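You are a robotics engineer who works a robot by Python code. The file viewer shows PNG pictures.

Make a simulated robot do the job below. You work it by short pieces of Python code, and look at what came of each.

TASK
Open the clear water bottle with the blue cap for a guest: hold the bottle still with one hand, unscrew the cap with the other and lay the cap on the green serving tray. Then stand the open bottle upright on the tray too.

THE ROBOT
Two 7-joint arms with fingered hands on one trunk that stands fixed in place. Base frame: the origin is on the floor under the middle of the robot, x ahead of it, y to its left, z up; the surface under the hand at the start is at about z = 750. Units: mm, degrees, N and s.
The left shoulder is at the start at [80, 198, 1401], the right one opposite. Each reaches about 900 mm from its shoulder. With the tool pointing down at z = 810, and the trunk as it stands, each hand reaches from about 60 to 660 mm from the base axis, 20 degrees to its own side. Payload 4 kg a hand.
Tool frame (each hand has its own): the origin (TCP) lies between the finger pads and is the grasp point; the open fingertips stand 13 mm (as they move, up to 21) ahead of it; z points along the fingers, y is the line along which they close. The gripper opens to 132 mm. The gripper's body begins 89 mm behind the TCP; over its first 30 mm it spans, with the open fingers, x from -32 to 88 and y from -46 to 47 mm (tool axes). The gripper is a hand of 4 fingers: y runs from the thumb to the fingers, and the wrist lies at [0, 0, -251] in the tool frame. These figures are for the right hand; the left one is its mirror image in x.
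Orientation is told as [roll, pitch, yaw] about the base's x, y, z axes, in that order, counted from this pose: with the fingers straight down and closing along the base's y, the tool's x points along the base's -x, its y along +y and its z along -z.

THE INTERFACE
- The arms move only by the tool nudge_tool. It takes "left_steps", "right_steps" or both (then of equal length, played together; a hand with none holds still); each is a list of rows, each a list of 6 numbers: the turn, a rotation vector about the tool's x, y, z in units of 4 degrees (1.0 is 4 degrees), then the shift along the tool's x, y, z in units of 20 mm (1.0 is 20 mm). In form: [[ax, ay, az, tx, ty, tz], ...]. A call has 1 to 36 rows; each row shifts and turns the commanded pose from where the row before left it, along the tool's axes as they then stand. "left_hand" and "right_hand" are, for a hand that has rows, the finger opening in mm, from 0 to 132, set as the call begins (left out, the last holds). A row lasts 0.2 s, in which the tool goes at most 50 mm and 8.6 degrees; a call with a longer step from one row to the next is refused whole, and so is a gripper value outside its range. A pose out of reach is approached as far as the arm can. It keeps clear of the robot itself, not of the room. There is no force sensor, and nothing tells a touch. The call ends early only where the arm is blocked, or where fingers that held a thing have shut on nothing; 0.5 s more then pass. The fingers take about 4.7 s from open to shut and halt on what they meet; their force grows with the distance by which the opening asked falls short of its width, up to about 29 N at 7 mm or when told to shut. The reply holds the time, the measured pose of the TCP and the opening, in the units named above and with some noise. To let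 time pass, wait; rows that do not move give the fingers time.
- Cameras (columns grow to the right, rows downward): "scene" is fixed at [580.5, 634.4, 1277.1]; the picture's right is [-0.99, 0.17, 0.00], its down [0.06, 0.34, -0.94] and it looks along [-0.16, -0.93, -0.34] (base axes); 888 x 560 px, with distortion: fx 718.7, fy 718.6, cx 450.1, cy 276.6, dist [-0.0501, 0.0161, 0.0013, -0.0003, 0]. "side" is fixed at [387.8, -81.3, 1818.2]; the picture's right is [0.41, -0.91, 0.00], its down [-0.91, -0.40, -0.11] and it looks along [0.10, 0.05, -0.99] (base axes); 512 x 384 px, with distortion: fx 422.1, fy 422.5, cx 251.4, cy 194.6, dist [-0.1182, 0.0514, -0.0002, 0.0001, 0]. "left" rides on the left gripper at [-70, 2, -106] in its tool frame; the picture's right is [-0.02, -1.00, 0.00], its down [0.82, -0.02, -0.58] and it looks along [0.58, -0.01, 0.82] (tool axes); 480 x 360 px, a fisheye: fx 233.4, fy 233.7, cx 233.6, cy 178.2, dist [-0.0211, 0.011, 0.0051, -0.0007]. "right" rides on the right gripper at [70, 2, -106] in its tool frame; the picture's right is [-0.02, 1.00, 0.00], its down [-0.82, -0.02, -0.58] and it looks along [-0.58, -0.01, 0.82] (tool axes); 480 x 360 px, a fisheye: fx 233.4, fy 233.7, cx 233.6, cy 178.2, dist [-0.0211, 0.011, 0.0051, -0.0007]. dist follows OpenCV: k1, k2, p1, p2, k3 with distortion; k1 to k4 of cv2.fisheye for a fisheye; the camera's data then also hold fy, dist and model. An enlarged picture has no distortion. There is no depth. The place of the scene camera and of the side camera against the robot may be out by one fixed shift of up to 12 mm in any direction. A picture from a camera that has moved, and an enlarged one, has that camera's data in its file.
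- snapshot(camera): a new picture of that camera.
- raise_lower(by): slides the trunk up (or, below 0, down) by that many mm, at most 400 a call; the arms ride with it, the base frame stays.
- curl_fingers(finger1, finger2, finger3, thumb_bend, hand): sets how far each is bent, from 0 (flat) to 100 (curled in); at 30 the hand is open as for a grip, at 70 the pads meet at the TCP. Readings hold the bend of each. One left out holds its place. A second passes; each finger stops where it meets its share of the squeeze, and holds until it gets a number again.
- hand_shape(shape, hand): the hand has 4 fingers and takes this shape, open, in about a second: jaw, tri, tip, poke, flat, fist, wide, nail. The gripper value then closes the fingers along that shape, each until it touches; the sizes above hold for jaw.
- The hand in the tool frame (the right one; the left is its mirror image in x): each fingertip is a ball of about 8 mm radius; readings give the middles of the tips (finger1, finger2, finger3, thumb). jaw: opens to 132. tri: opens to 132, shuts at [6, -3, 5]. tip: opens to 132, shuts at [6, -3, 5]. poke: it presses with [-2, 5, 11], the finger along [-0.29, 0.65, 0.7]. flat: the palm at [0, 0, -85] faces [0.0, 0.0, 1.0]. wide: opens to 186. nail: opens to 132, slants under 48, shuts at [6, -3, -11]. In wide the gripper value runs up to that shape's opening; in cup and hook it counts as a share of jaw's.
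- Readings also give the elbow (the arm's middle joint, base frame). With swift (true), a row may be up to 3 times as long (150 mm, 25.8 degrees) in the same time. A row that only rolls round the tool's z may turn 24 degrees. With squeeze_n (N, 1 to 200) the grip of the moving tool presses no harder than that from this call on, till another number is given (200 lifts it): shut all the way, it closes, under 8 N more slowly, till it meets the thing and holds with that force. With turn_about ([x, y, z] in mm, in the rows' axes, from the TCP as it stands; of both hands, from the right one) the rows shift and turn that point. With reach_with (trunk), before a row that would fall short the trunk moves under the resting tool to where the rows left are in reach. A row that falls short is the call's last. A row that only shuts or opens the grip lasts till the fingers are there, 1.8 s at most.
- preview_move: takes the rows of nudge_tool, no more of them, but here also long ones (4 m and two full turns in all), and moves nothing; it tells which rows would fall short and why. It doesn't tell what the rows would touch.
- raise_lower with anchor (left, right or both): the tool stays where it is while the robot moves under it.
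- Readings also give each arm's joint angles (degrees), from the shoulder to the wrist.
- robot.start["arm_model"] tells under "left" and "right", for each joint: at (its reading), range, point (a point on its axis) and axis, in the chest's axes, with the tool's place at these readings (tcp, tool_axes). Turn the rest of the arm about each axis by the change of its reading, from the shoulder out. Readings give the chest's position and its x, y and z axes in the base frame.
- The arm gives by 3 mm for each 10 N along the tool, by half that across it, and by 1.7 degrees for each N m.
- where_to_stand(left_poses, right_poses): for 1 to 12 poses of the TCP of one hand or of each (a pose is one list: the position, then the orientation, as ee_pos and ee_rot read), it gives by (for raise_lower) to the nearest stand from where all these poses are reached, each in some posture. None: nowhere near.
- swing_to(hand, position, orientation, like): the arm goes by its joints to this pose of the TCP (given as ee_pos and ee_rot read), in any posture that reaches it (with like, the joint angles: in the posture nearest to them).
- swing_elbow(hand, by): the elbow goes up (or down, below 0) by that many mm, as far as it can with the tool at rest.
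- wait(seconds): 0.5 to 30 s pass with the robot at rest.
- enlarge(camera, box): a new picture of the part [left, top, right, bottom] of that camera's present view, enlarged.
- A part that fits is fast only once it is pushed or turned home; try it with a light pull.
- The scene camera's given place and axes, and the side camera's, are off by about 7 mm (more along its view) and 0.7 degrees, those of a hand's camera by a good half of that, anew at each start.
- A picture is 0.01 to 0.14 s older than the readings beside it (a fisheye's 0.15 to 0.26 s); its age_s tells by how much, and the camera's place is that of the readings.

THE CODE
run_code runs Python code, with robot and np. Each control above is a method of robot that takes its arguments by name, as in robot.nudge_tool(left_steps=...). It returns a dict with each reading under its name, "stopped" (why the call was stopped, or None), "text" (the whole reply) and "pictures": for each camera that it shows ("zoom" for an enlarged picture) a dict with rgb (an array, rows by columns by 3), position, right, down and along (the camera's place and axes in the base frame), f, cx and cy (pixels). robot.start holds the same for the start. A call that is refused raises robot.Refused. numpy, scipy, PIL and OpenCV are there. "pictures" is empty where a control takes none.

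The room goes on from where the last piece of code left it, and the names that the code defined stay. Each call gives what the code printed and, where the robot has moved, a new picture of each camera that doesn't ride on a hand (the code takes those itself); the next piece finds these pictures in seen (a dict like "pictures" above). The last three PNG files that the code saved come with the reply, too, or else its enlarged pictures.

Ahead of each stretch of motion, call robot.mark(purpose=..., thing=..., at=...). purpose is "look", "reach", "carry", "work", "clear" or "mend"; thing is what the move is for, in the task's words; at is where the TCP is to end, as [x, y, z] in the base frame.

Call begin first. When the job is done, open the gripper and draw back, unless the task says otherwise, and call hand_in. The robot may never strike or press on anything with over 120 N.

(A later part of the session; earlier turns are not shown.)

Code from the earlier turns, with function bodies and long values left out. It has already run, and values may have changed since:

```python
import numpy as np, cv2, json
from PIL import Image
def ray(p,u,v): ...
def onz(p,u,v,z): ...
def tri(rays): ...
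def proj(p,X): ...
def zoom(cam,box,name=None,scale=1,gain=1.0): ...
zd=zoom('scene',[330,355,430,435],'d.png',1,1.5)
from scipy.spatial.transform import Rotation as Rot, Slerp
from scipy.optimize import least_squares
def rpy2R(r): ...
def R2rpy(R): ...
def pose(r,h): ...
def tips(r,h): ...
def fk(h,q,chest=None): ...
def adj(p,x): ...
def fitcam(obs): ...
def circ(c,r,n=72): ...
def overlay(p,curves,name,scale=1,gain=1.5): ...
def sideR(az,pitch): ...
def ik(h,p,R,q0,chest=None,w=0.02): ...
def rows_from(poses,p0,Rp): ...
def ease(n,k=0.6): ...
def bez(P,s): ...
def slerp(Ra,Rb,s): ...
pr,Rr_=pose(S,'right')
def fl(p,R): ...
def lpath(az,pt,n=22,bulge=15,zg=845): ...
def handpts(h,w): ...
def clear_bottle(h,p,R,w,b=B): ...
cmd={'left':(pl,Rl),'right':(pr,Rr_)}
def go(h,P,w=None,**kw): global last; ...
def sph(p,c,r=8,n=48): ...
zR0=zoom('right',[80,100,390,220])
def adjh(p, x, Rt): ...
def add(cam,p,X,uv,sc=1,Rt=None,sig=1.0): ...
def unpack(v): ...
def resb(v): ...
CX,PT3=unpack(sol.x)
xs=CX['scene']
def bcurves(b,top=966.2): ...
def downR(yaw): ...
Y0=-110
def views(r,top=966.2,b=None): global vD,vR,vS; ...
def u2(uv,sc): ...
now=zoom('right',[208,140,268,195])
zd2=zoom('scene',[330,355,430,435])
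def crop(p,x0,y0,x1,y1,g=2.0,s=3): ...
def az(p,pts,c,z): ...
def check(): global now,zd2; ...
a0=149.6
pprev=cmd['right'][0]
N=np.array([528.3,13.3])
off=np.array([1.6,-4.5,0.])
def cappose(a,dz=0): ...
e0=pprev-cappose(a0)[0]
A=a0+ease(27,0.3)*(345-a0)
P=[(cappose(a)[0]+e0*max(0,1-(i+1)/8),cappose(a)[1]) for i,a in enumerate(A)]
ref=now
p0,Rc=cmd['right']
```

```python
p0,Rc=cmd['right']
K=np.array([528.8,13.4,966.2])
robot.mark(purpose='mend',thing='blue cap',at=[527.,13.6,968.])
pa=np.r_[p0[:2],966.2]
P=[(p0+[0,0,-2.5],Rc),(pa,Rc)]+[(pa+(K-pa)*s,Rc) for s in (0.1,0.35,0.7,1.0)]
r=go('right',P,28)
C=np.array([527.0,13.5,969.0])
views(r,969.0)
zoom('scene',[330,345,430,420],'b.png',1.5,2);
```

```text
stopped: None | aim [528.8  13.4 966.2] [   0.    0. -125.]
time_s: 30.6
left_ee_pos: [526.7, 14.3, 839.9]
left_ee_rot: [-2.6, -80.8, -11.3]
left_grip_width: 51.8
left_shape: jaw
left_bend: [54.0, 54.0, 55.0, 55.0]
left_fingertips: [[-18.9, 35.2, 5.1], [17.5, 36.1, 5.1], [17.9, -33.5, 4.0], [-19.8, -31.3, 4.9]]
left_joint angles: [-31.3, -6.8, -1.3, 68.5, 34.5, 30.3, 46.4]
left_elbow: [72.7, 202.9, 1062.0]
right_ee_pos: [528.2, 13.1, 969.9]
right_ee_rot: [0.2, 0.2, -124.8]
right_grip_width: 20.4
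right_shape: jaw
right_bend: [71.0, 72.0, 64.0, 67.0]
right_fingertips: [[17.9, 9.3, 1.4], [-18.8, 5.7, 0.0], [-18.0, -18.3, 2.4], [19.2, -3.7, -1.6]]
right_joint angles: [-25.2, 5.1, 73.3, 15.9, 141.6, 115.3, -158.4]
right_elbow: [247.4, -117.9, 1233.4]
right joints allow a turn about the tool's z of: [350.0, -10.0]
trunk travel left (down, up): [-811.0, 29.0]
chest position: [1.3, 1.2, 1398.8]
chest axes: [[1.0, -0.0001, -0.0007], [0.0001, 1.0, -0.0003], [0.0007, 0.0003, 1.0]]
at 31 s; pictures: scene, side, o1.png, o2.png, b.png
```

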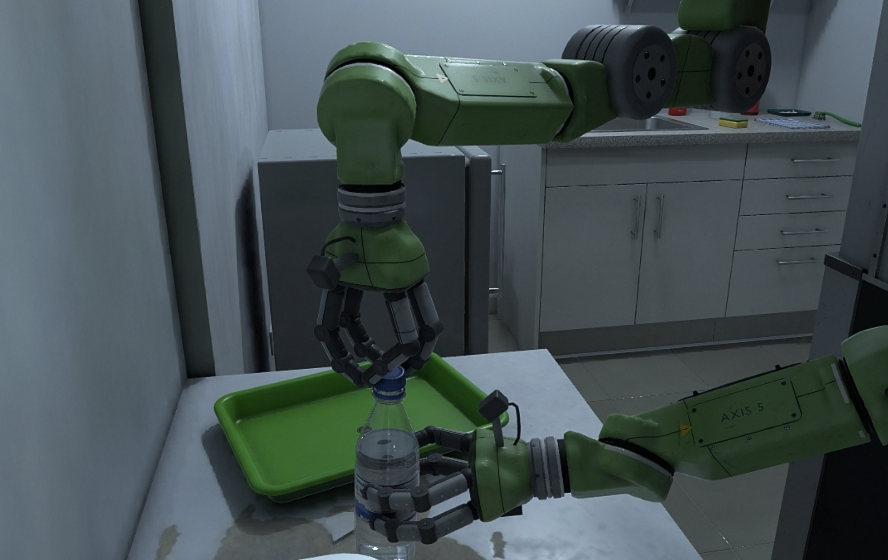

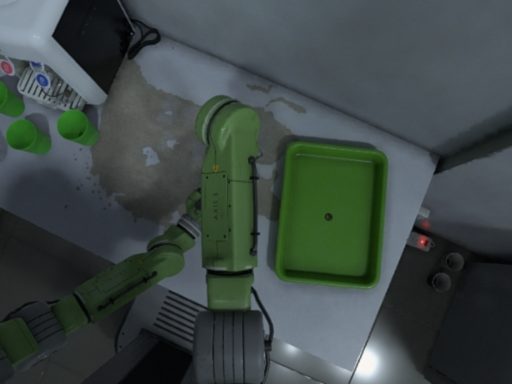

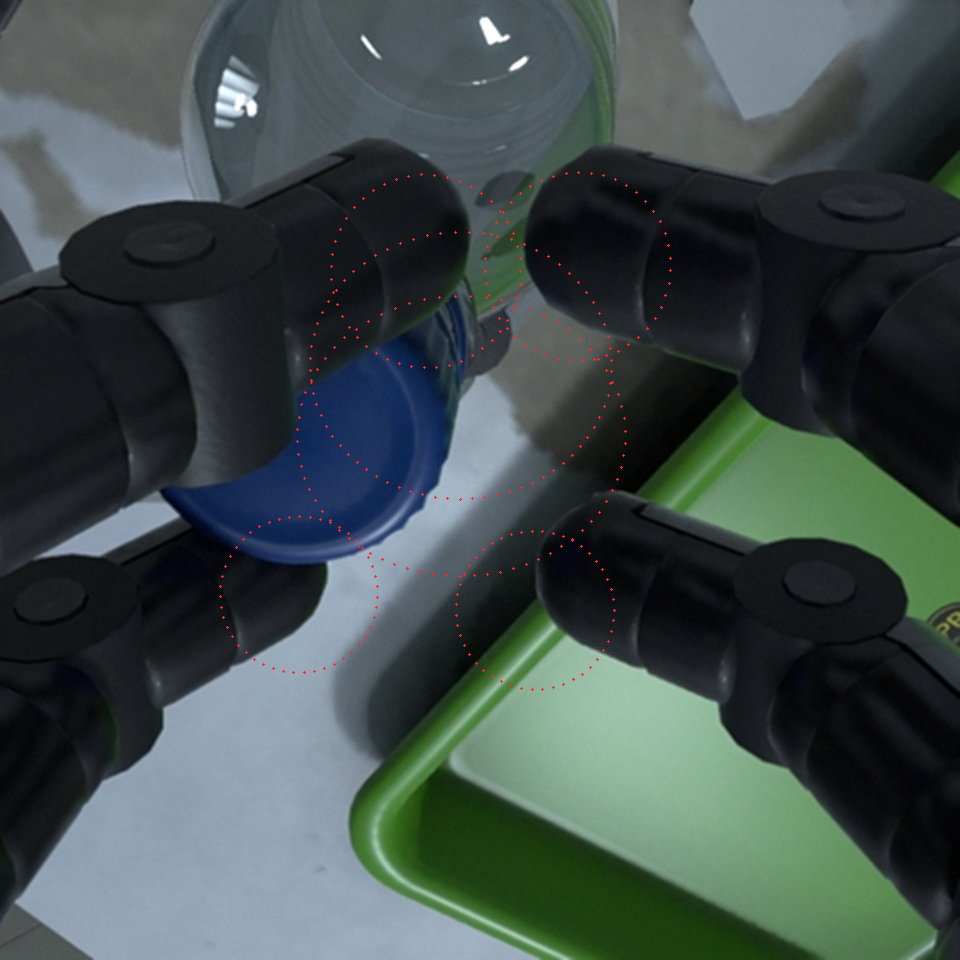

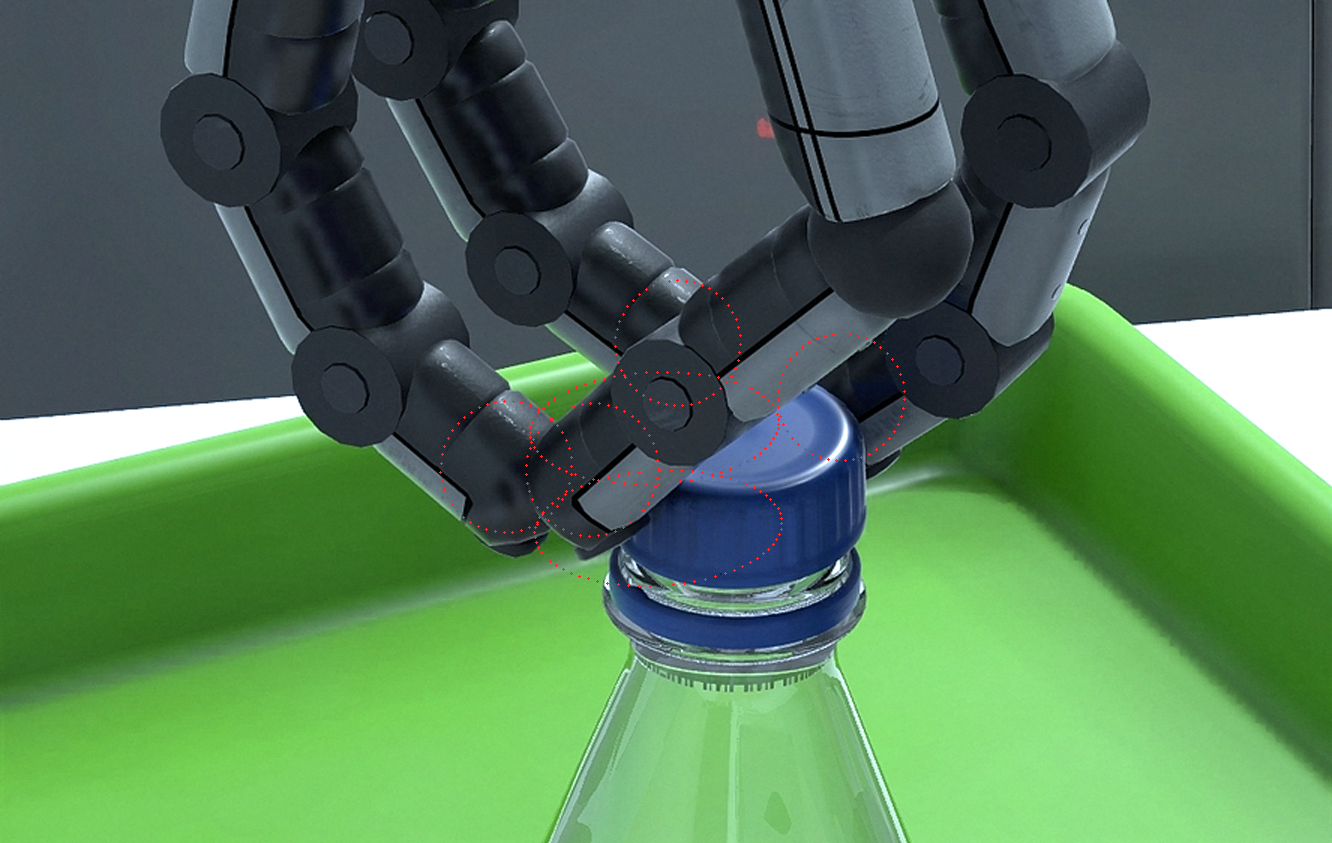

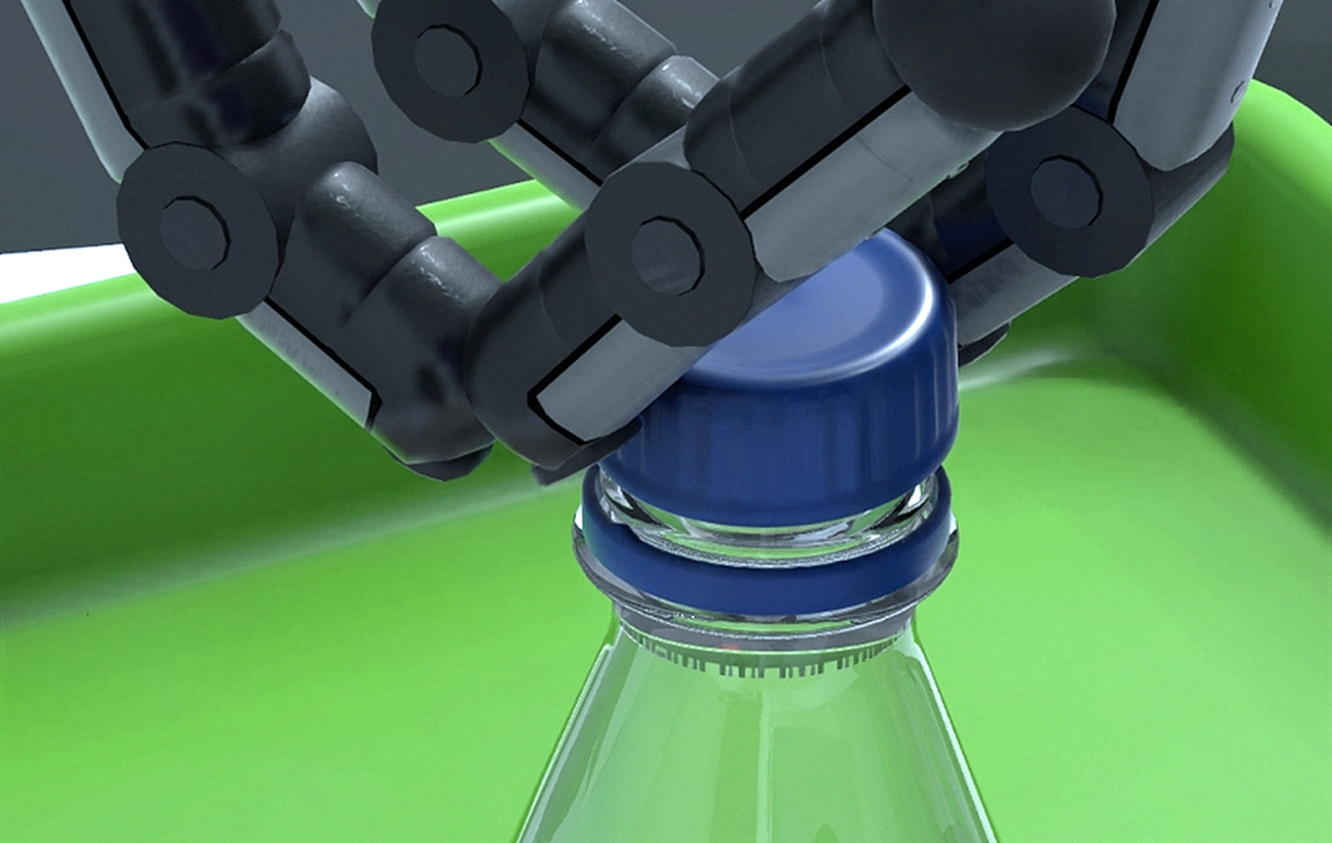

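```python
s_=robot.snapshot(camera='left'); print(s_.keys())
views(r,969.0)
zoom('scene',[300,330,520,560],'b.png',1.5,2);
```

```text
dict_keys(['stopped', 'text', 'taken', 'pictures'])
at 31 s; pictures: o1.png, o2.png, b.png
```

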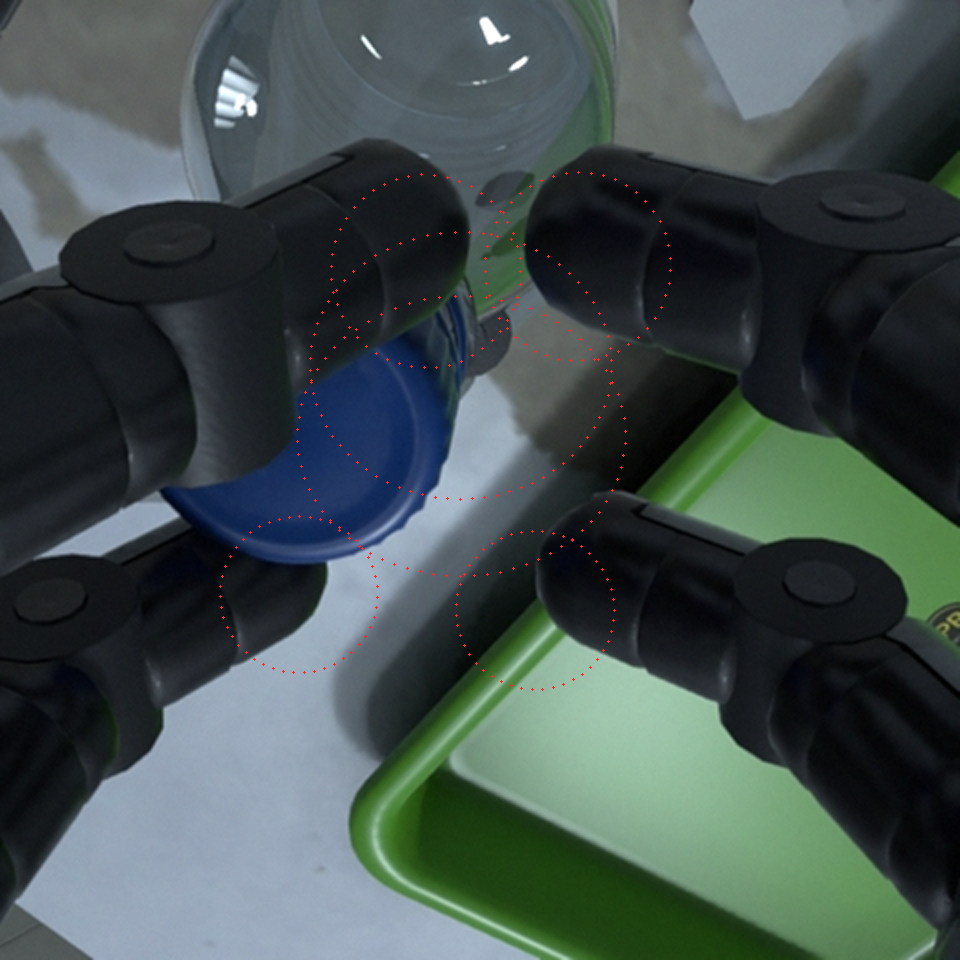

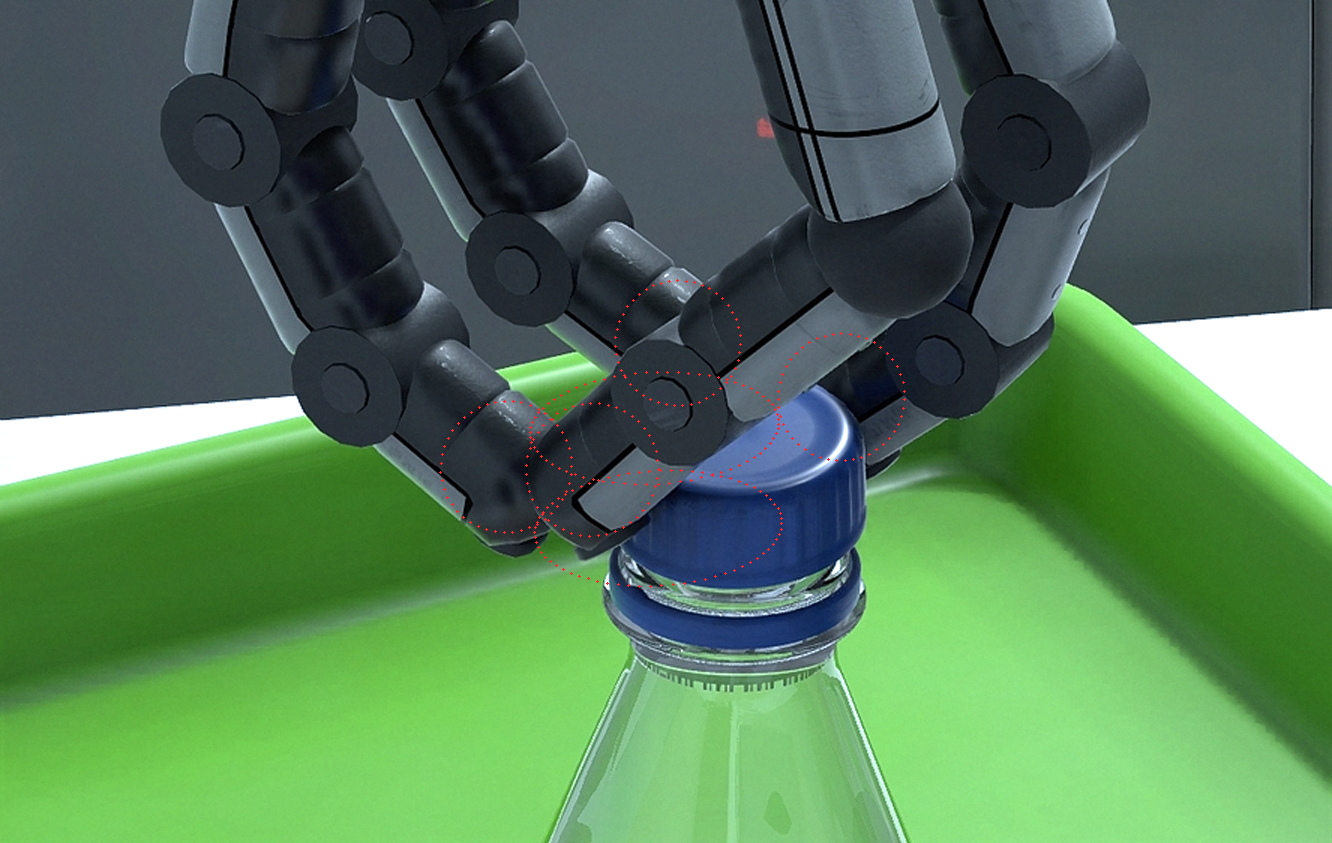

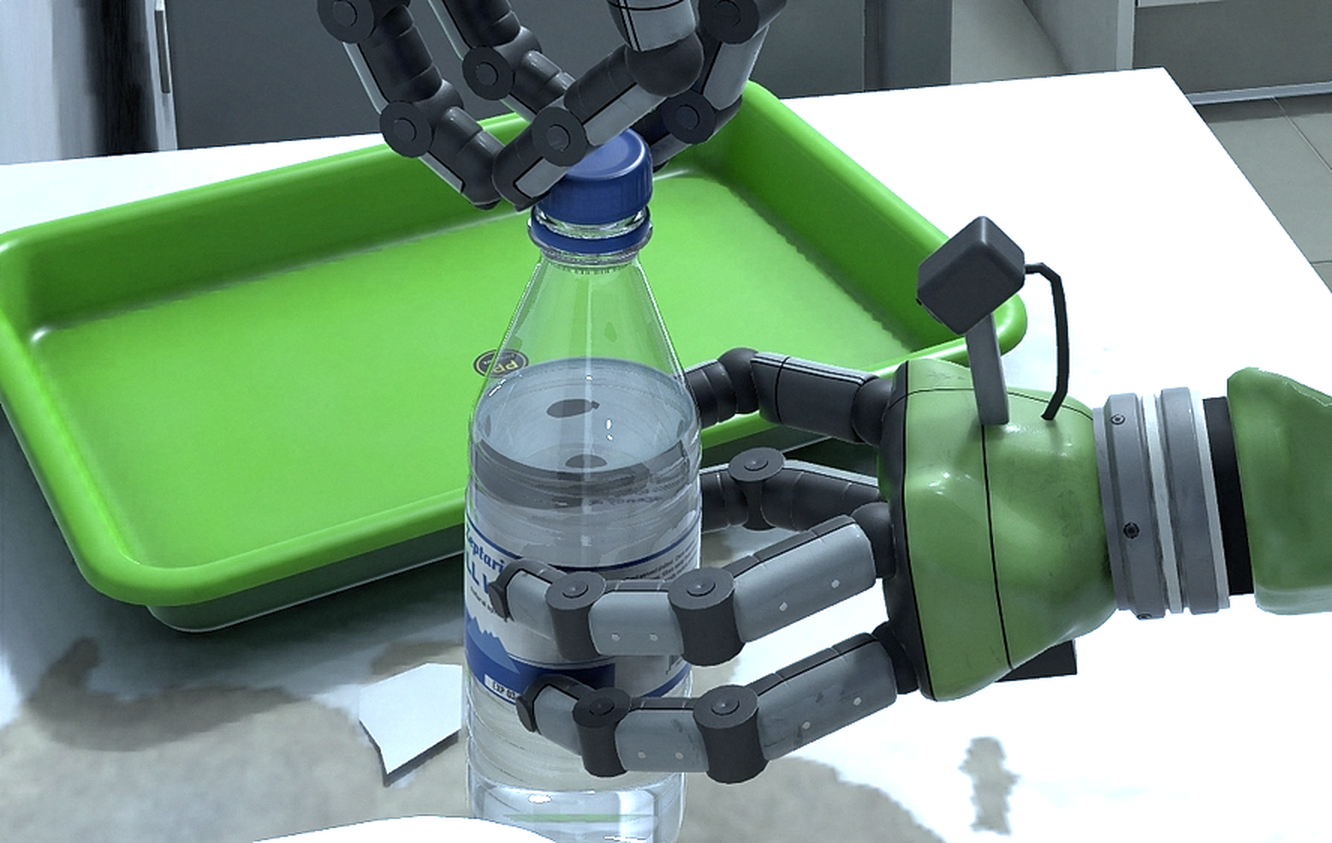

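```python
p0,Rc=cmd['right']
P=[(p0+[0,0,dz]+Rc[:,0]*dx+Rc[:,1]*dy,Rc) for dz,dx,dy in [(2,-0.5,0.5),(5,-1.5,1),(8,-2,1),(11.5,-2,1),(14.5,-2,1)]]
r=go('right',P)
views(r,969.0)
zoom('scene',[300,330,520,560],'b.png',1.5,2);
```

```text
stopped: None | aim [528.5  11.2 980.7] [   0.    0. -125.]
time_s: 32.2
left_ee_pos: [528.3, 12.9, 839.2]
left_ee_rot: [0.1, -80.6, -14.0]
left_grip_width: 51.8
left_shape: jaw
left_bend: [54.0, 54.0, 55.0, 55.0]
left_fingertips: [[-17.4, 34.3, 4.2], [17.5, 33.3, 4.1], [17.8, -33.6, 3.6], [-18.5, -32.7, 5.2]]
left_joint angles: [-31.4, -6.7, -1.1, 68.4, 35.3, 30.0, 45.4]
left_elbow: [71.8, 203.0, 1062.5]
right_ee_pos: [526.4, 11.2, 982.5]
right_ee_rot: [0.0, -0.2, -124.8]
right_grip_width: 26.8
right_shape: jaw
right_bend: [63.0, 62.0, 56.0, 64.0]
right_fingertips: [[18.4, 21.0, 5.0], [-18.0, 21.3, 4.9], [-18.0, -29.7, 6.5], [19.8, -13.6, 3.7]]
right_joint angles: [-25.2, 4.4, 75.8, 15.5, 140.3, 117.8, -159.7]
right_elbow: [247.9, -120.4, 1240.3]
right joints allow a turn about the tool's z of: [360.0, -10.0]
trunk travel left (down, up): [-811.0, 29.0]
chest position: [1.6, 1.0, 1398.8]
chest axes: [[1.0, -0.0001, -0.0008], [0.0001, 1.0, -0.0002], [0.0008, 0.0002, 1.0]]
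at 32 s; pictures: scene, side, o1.png, o2.png, b.png
```

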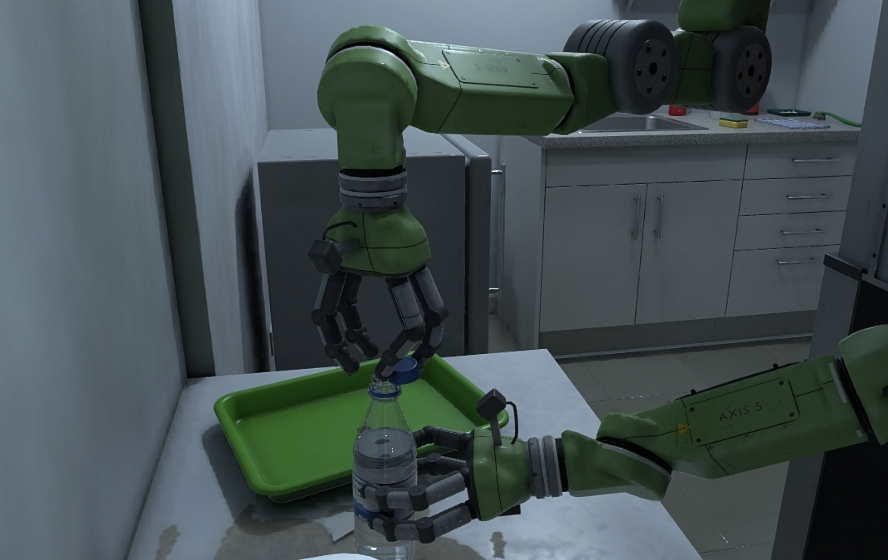

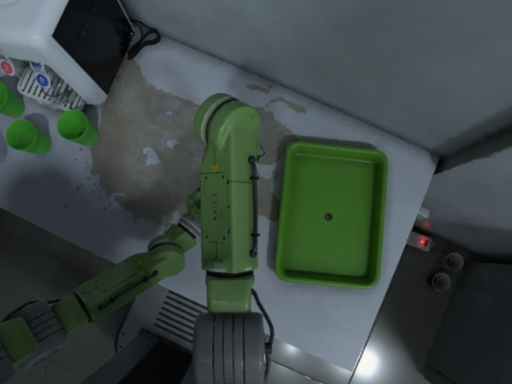

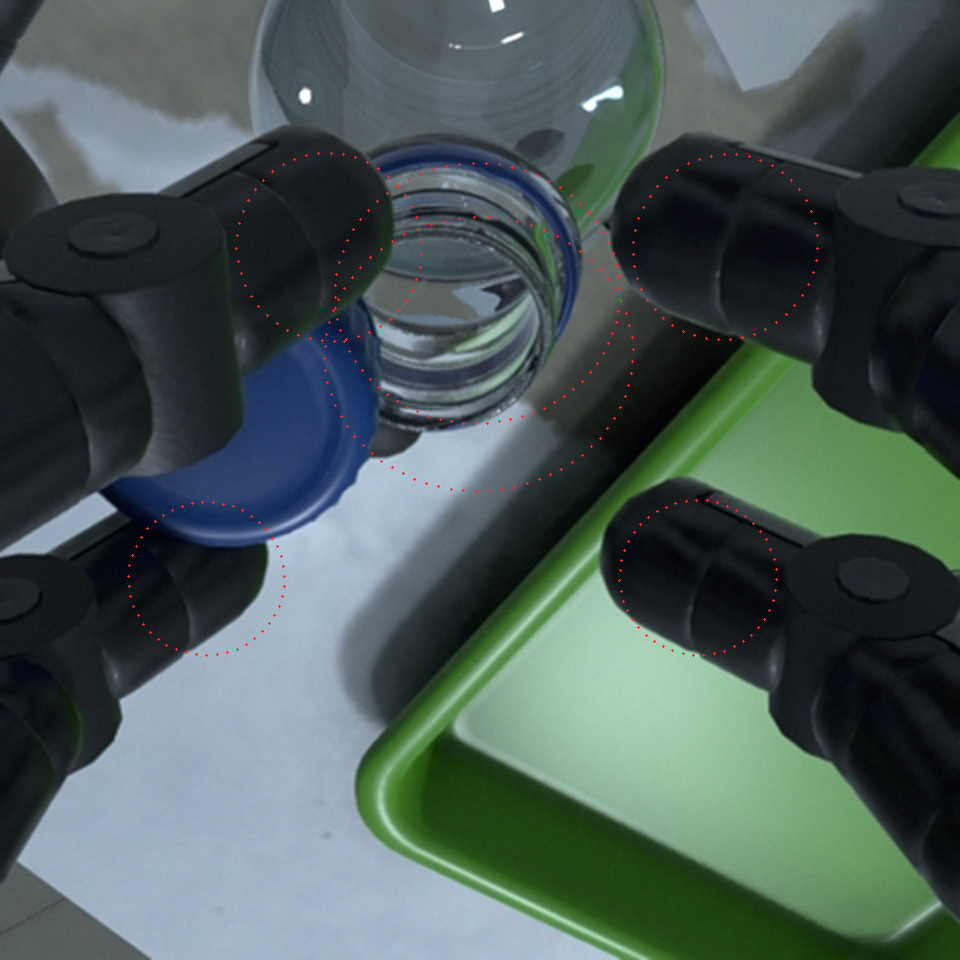

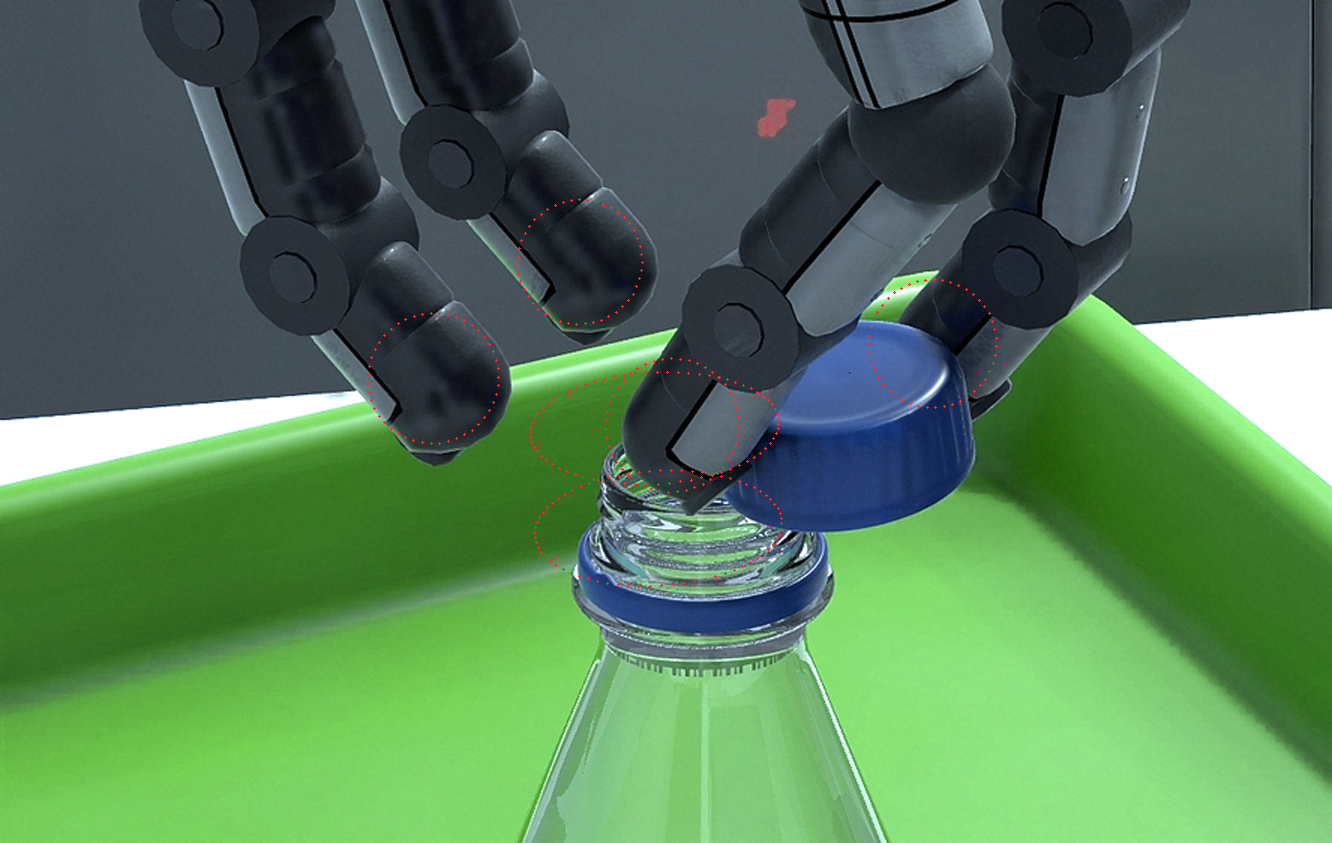

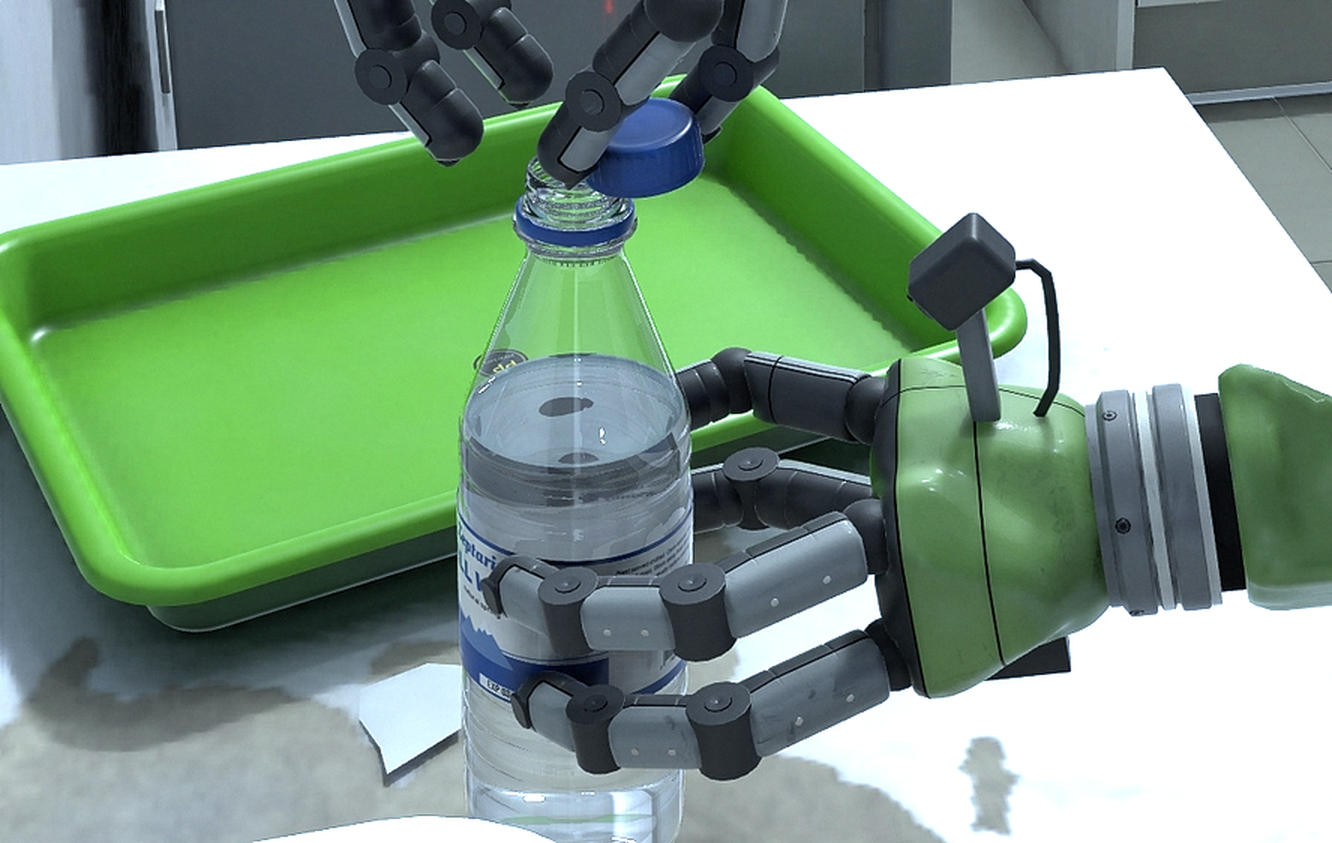

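```python
pT,RT=pose(r,'right')
def capcirc(x,h,rad,n=90):
    nrm=Rot.from_rotvec(np.radians([x[3],x[4],0])).as_matrix()
    return x[:3]+circ([0,0,-h],rad,n)@nrm.T
prof=[(0,12.8),(0.8,14.6),(2.5,15.4),(13.5,15.5),(14.8,15.2)]
def sil(p,x,pts,sc):
    uv=np.vstack([proj(p,capcirc(x,h,rd,180)) for h,rd in prof])
    from scipy.spatial import ConvexHull
    eq=ConvexHull(uv).equations
    return [np.max(eq[:,:2]@np.array(u2(q,sc))+eq[:,2]) for q in pts]
ptsS=[(870,321),(920,331),(955,356),(968,395),(975,450),(955,492),(900,520),(830,531),(770,525),(735,506)]
ptsR=[(105,493),(150,527),(230,547),(300,530),(345,492),(372,440),(381,380),(368,318)]
ptsS=[(u-10,v+4) for u,v in ptsS]; ptsR=[(u+12,v+14) for u,v in ptsR]
s=least_squares(lambda x:np.r_[sil(vS,x,ptsS,1.5),sil(vR,x,ptsR,2),x[3:]/10],[507,26,979,0,5.]); print(s.x,s.fun)
xc=s.x; nrm=Rot.from_rotvec(np.radians([xc[3],xc[4],0])).as_matrix()[:,2]
print('top centre in tool',RT.T@(xc[:3]-pT),'normal in tool x100',100*RT.T@nrm)
bot=(capcirc(xc,14.8,15.2)-pT)@RT; print('bottom rim z range in tool',bot[:,2].min(),bot[:,2].max(), bot[bot[:,2].argmax()])
overlay(vS,[capcirc(xc,h,rd) for h,rd in (prof[0],prof[-1])],'o1.png',1.5,2)
overlay(vR,[capcirc(xc,h,rd) for h,rd in (prof[0],prof[-1])],'o2.png',2,2)
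```

```text
[506.6  25.9 979.6   2.3   4. ] [ 1.8  0.1  0.1  1.9  2.6 -0.3 -0.3 -0.5 -0.7 -1.5 -4.4 -2.8 -0.3  0.2
 -1.  -1.5  2.1 -0.1  0.2  0.4]
top centre in tool [  0.8 -24.6   2.9] normal in tool x100 [  0.3   8.  -99.7]
bottom rim z range in tool 16.457745507611826 18.89736554897269 [  1.4 -10.7  18.9]
at 32 s; pictures: o1.png, o2.png
```

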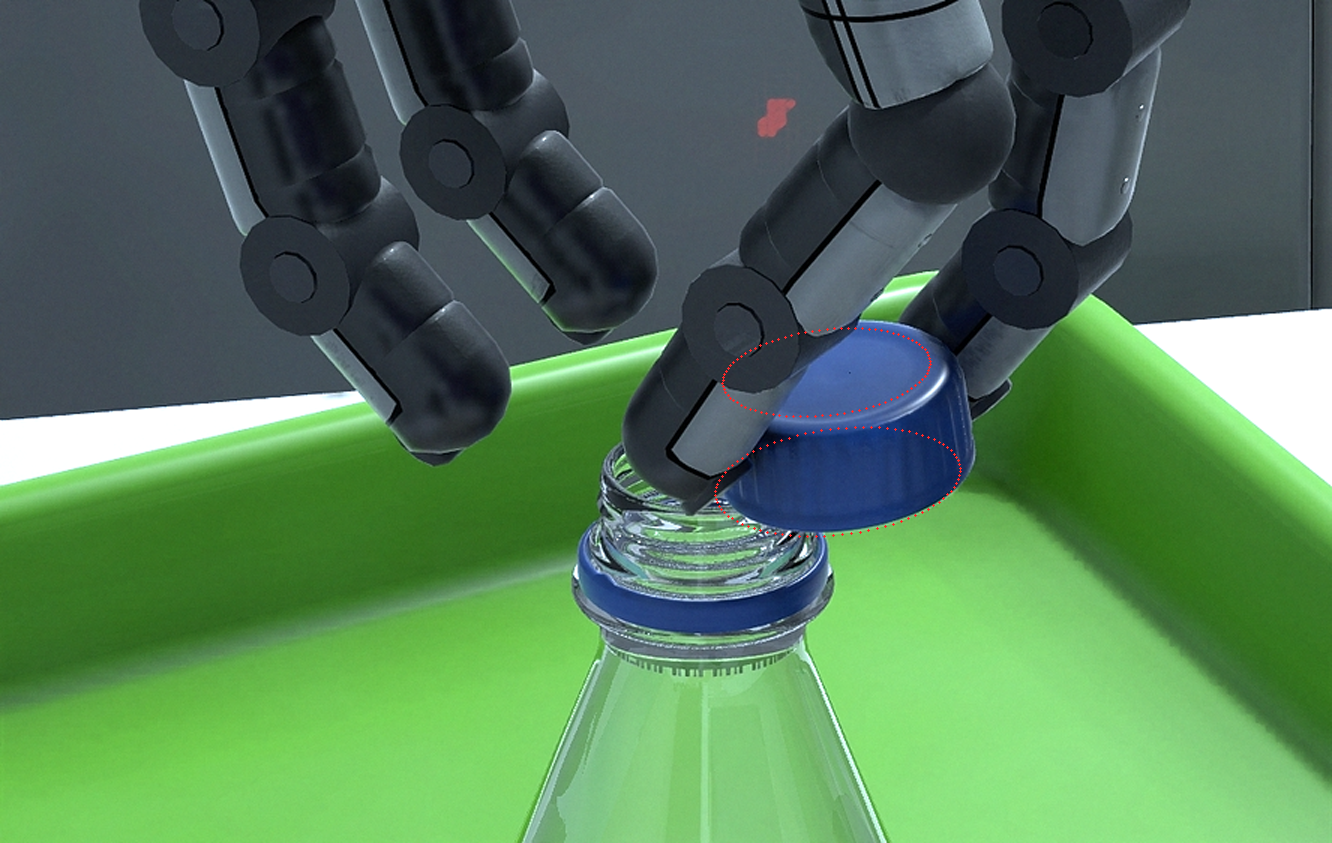

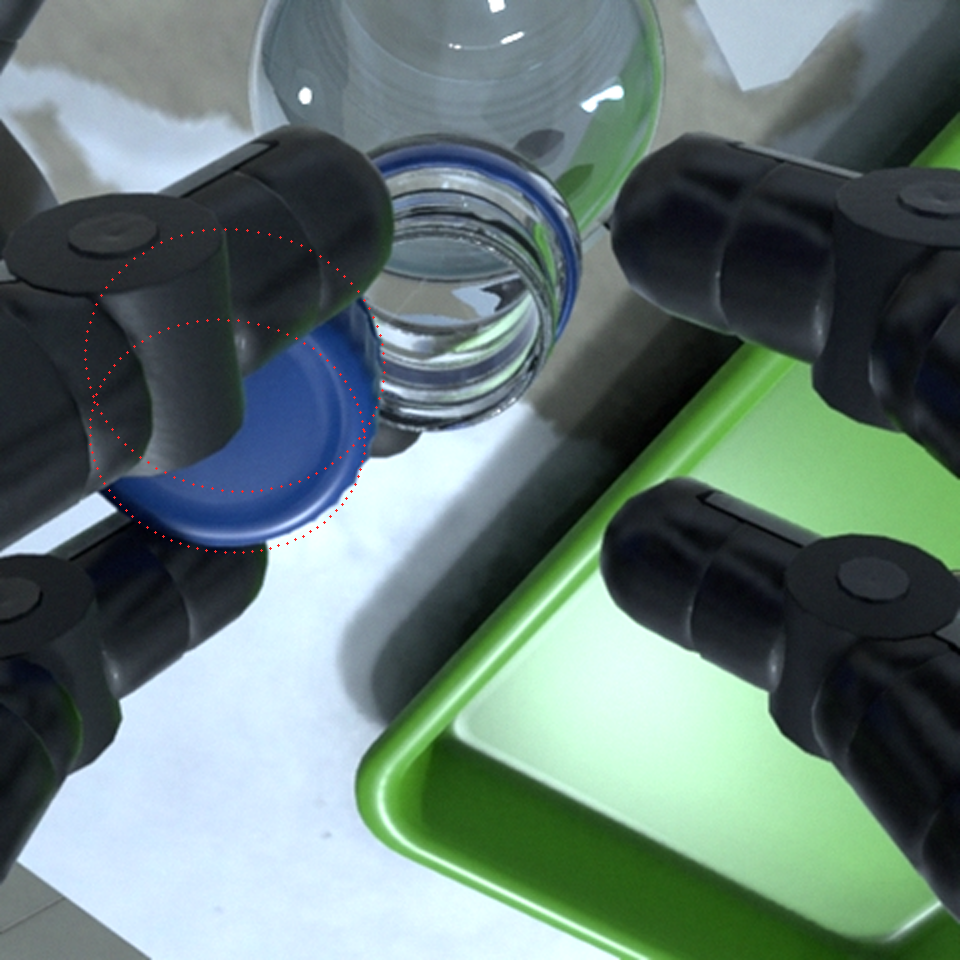

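```python
p0,Rc=cmd['right']
TC=np.array([472,-303,785.])
P=[(p0+[0,-0.5,6],Rc),(p0+[0,-3,15],Rc)]
p1=P[-1][0]
for s in ease(18,0.7):
    P.append((bez([p1,p1+[-5,-70,45],TC+[5,20,190],TC],s),downR(235-55*s)))
print([round(clear_bottle('right',p,R,28,np.array([523,15]))) for p,R in P])
print([np.round(p+R@[0.8,-24.6,19]).tolist() for p,R in P[:9]])
pv=robot.preview_move(right_steps=rows_from(P+[(TC-[0,0,18],downR(180))],*cmd['right']))['text']; print(pv)
assert 'every row' in pv
robot.mark(purpose='carry',thing='blue cap',at=[472.,-303.,771.])
r=go('right',P)
pT,RT=pose(r,'right'); T=tips(r,'right')
vR=adjh(zoom('right',[130,80,340,260]),CX['right'],RT); overlay(vR,[sph(vR,t) for t in T]+[sph(vR,PT3['stk'],2)],'o1.png',2)
vS=adj(zoom('scene',[340,320,500,450]),xs); overlay(vS,[sph(vS,t) for t in T],'o2.png',1.5,2)
vL=adjh(zoom('left',[380,100,480,260]),CX['left'],pose(r,'left')[1]); overlay(vL,[sph(vL,t) for t in T]+[sph(vL,PT3['stk'],2)],'o3.png',2,2)
```

```text
[4, 11, 14, 17, 21, 24, 32, 49, 71, 98, 123, 149, 173, 192, 206, 218, 226, 233, 238, 240]
[[509.0, 25.0, 968.0], [509.0, 23.0, 977.0], [509.0, 18.0, 980.0], [508.0, 11.0, 983.0], [508.0, -1.0, 987.0], [506.0, -16.0, 990.0], [504.0, -36.0, 990.0], [501.0, -60.0, 988.0], [498.0, -86.0, 982.0]]
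every row is in reach
right fingertips at the last pose, as now bent (base frame): [[489.0, -324.0, 763.0], [453.0, -324.0, 763.0], [453.0, -273.0, 761.0], [492.0, -289.0, 765.0]]
stopped: None | aim [ 472. -303.  785.] [  0.   0. 180.]
time_s: 37.4
left_ee_pos: [528.6, 12.4, 839.1]
left_ee_rot: [0.9, -80.5, -14.9]
left_grip_width: 52.3
left_shape: jaw
left_bend: [54.0, 54.0, 55.0, 55.0]
left_fingertips: [[-17.4, 34.3, 4.2], [17.5, 33.3, 4.1], [17.8, -33.6, 3.6], [-18.5, -32.7, 5.2]]
left_joint angles: [-31.3, -7.1, -0.3, 68.0, 35.3, 29.9, 45.3]
left_elbow: [71.8, 203.0, 1062.5]
right_ee_pos: [471.7, -301.8, 787.1]
right_ee_rot: [0.3, -0.1, -179.8]
right_grip_width: 26.6
right_shape: jaw
right_bend: [62.0, 62.0, 56.0, 64.0]
right_fingertips: [[18.4, 21.0, 5.0], [-18.0, 21.3, 4.9], [-18.0, -29.7, 6.5], [20.8, -15.0, 2.9]]
right_joint angles: [14.8, -9.8, 52.8, 35.2, 151.7, 93.4, -132.8]
right_elbow: [188.0, -225.8, 1137.5]
right joints allow a turn about the tool's z of: [310.0, -40.0]
trunk travel left (down, up): [-811.0, 29.0]
chest position: [0.7, -1.0, 1399.7]
chest axes: [[1.0, 0.0, -0.0008], [0.0, 1.0, 0.0004], [0.0008, -0.0004, 1.0]]
at 37 s; pictures: scene, side, o1.png, o2.png, o3.png
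```

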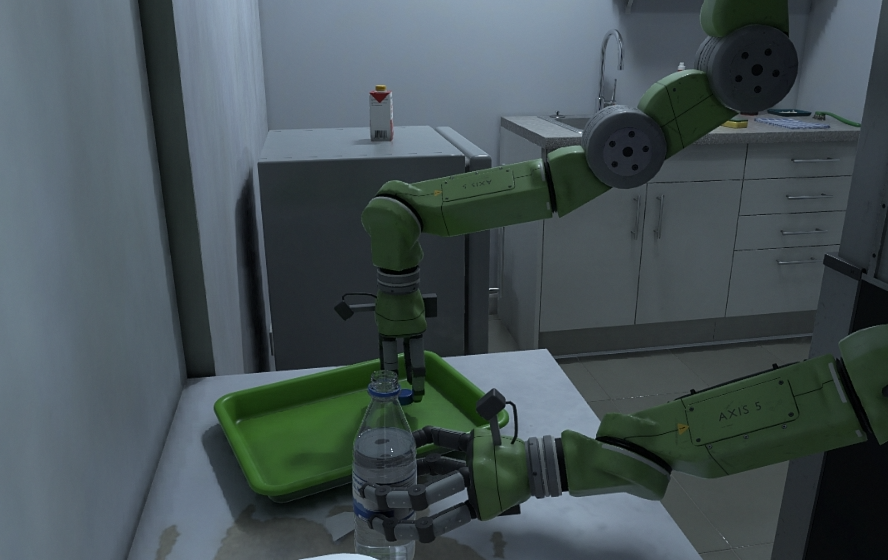

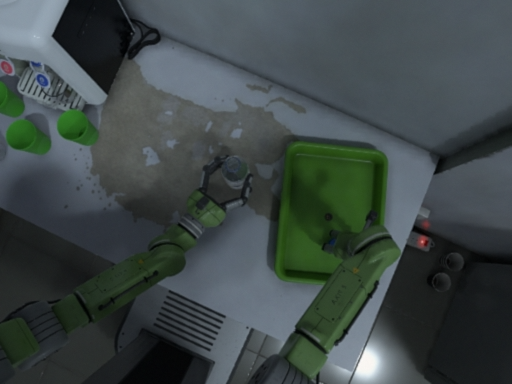

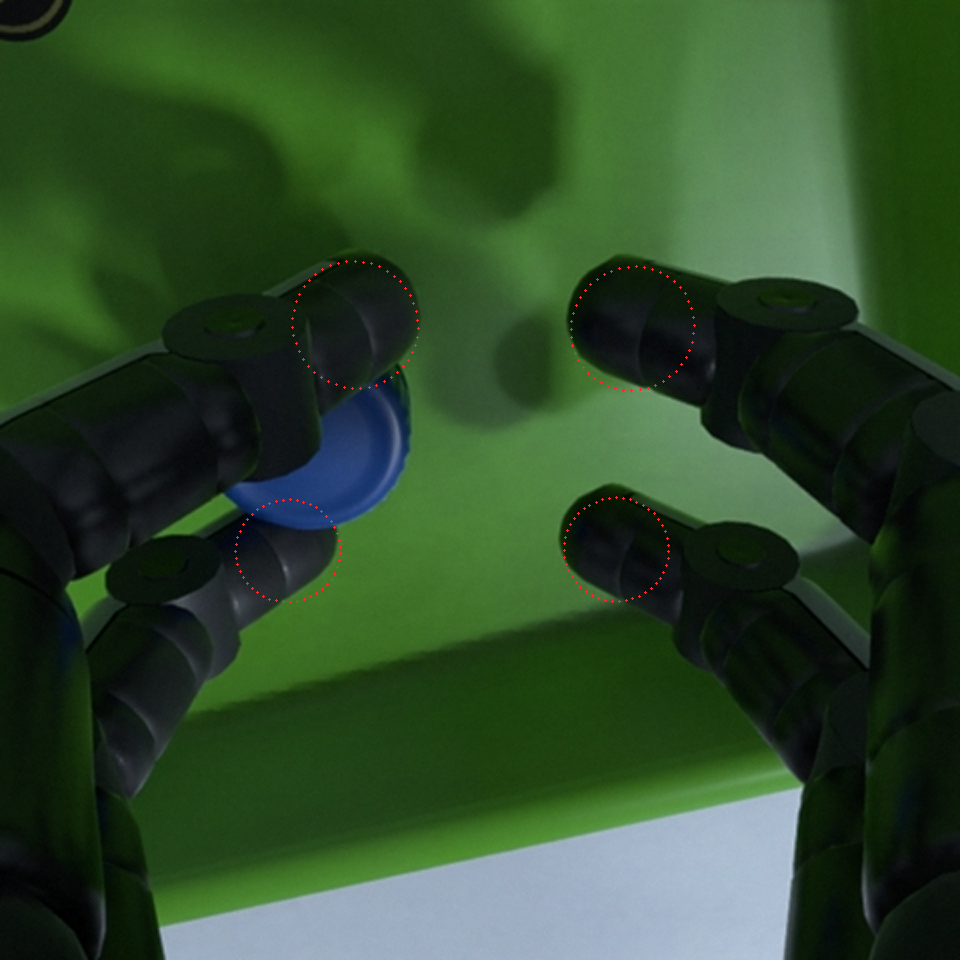

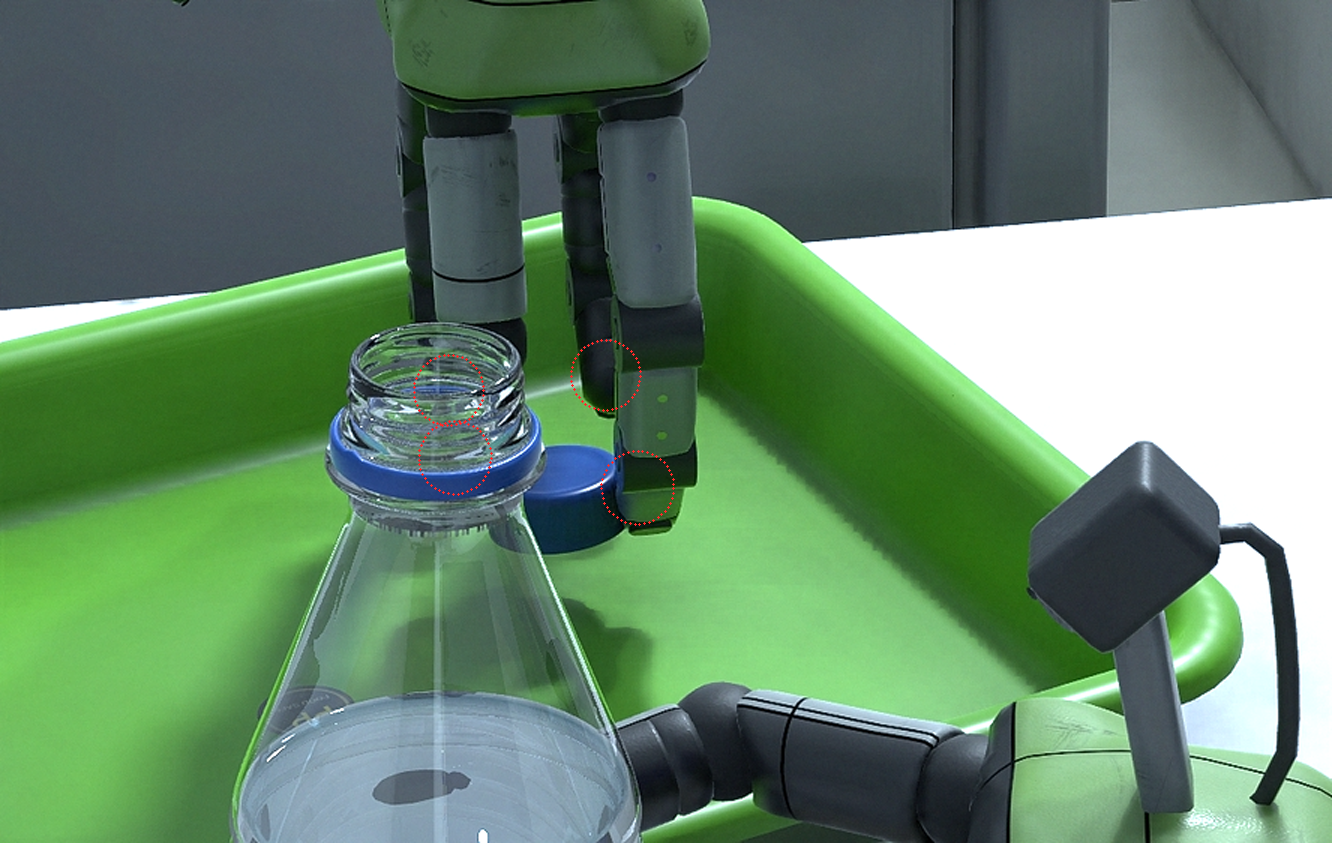

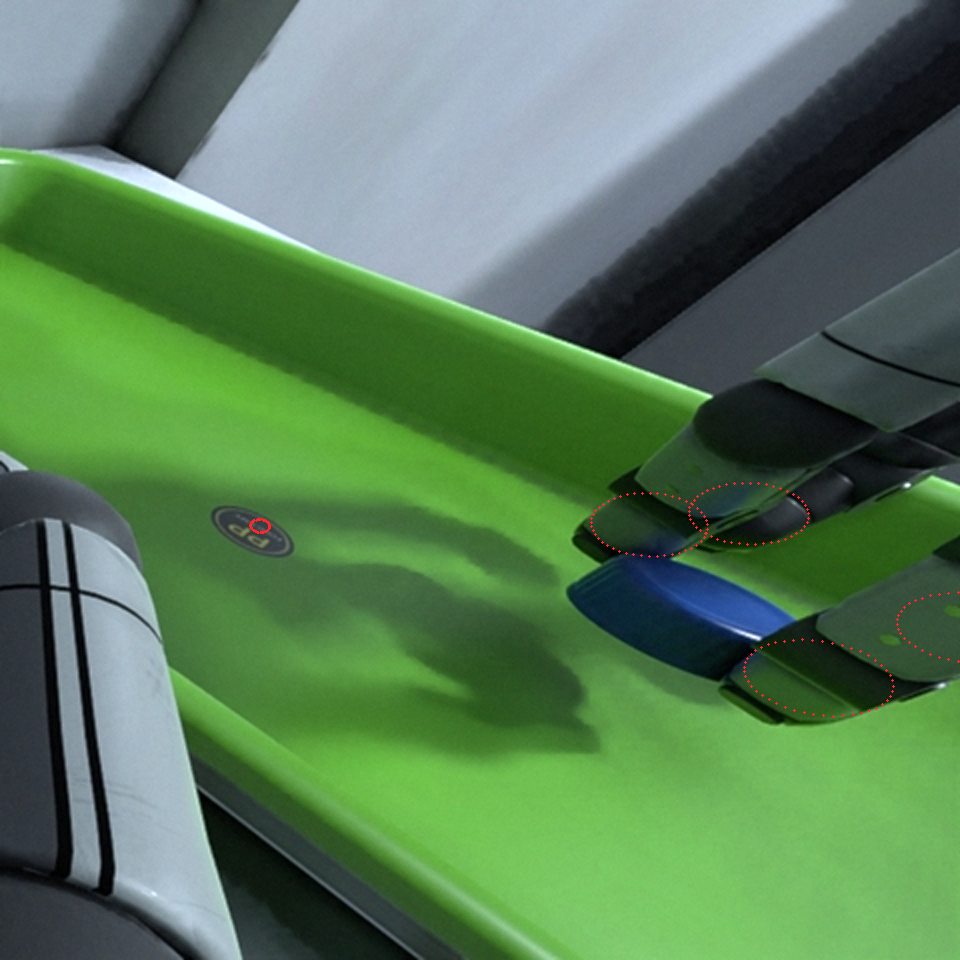

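```python
zz=adjh(zoom('right',[100,45,170,115],'a.png',2,2),CX['right'],RT)
g=zz['rgb'].astype(int); m=((g[...,1]-g[...,2])<12).astype(np.uint8)
m=cv2.morphologyEx(m,cv2.MORPH_CLOSE,np.ones((9,9),np.uint8))
cnt=max(cv2.findContours(m,cv2.RETR_EXTERNAL,cv2.CHAIN_APPROX_NONE)[0],key=cv2.contourArea); el=cv2.fitEllipse(cnt); print(el)
ra=ray(zz,*el[0]); rb=ray(vL,*u2((252,531),2)); rc=ray(adjh(zR0,CX['right'],Rr_),*u2((593,348),2)); rd=ray(adj(zd,xs),336,525)
print(tri([ra,rb]),tri([ra,rc]),tri([ra,rd]),tri([ra,rb,rc,rd]))
```

```text
((239.55130004882812, 132.42550659179688), (159.85537719726562, 220.1265411376953), 145.81239318847656)
(array([ 531.8, -239.1,  749.6]), [0.4, 0.4]) (array([ 532.1, -237.5,  746.6]), [0.2, 0.2]) (array([ 531. , -239.8,  751.7]), [1.3, 1.3]) (array([ 531. , -238.8,  751. ]), [1.4, 1.0, 0.6, 1.7])
at 37 s; pictures: a.png
```

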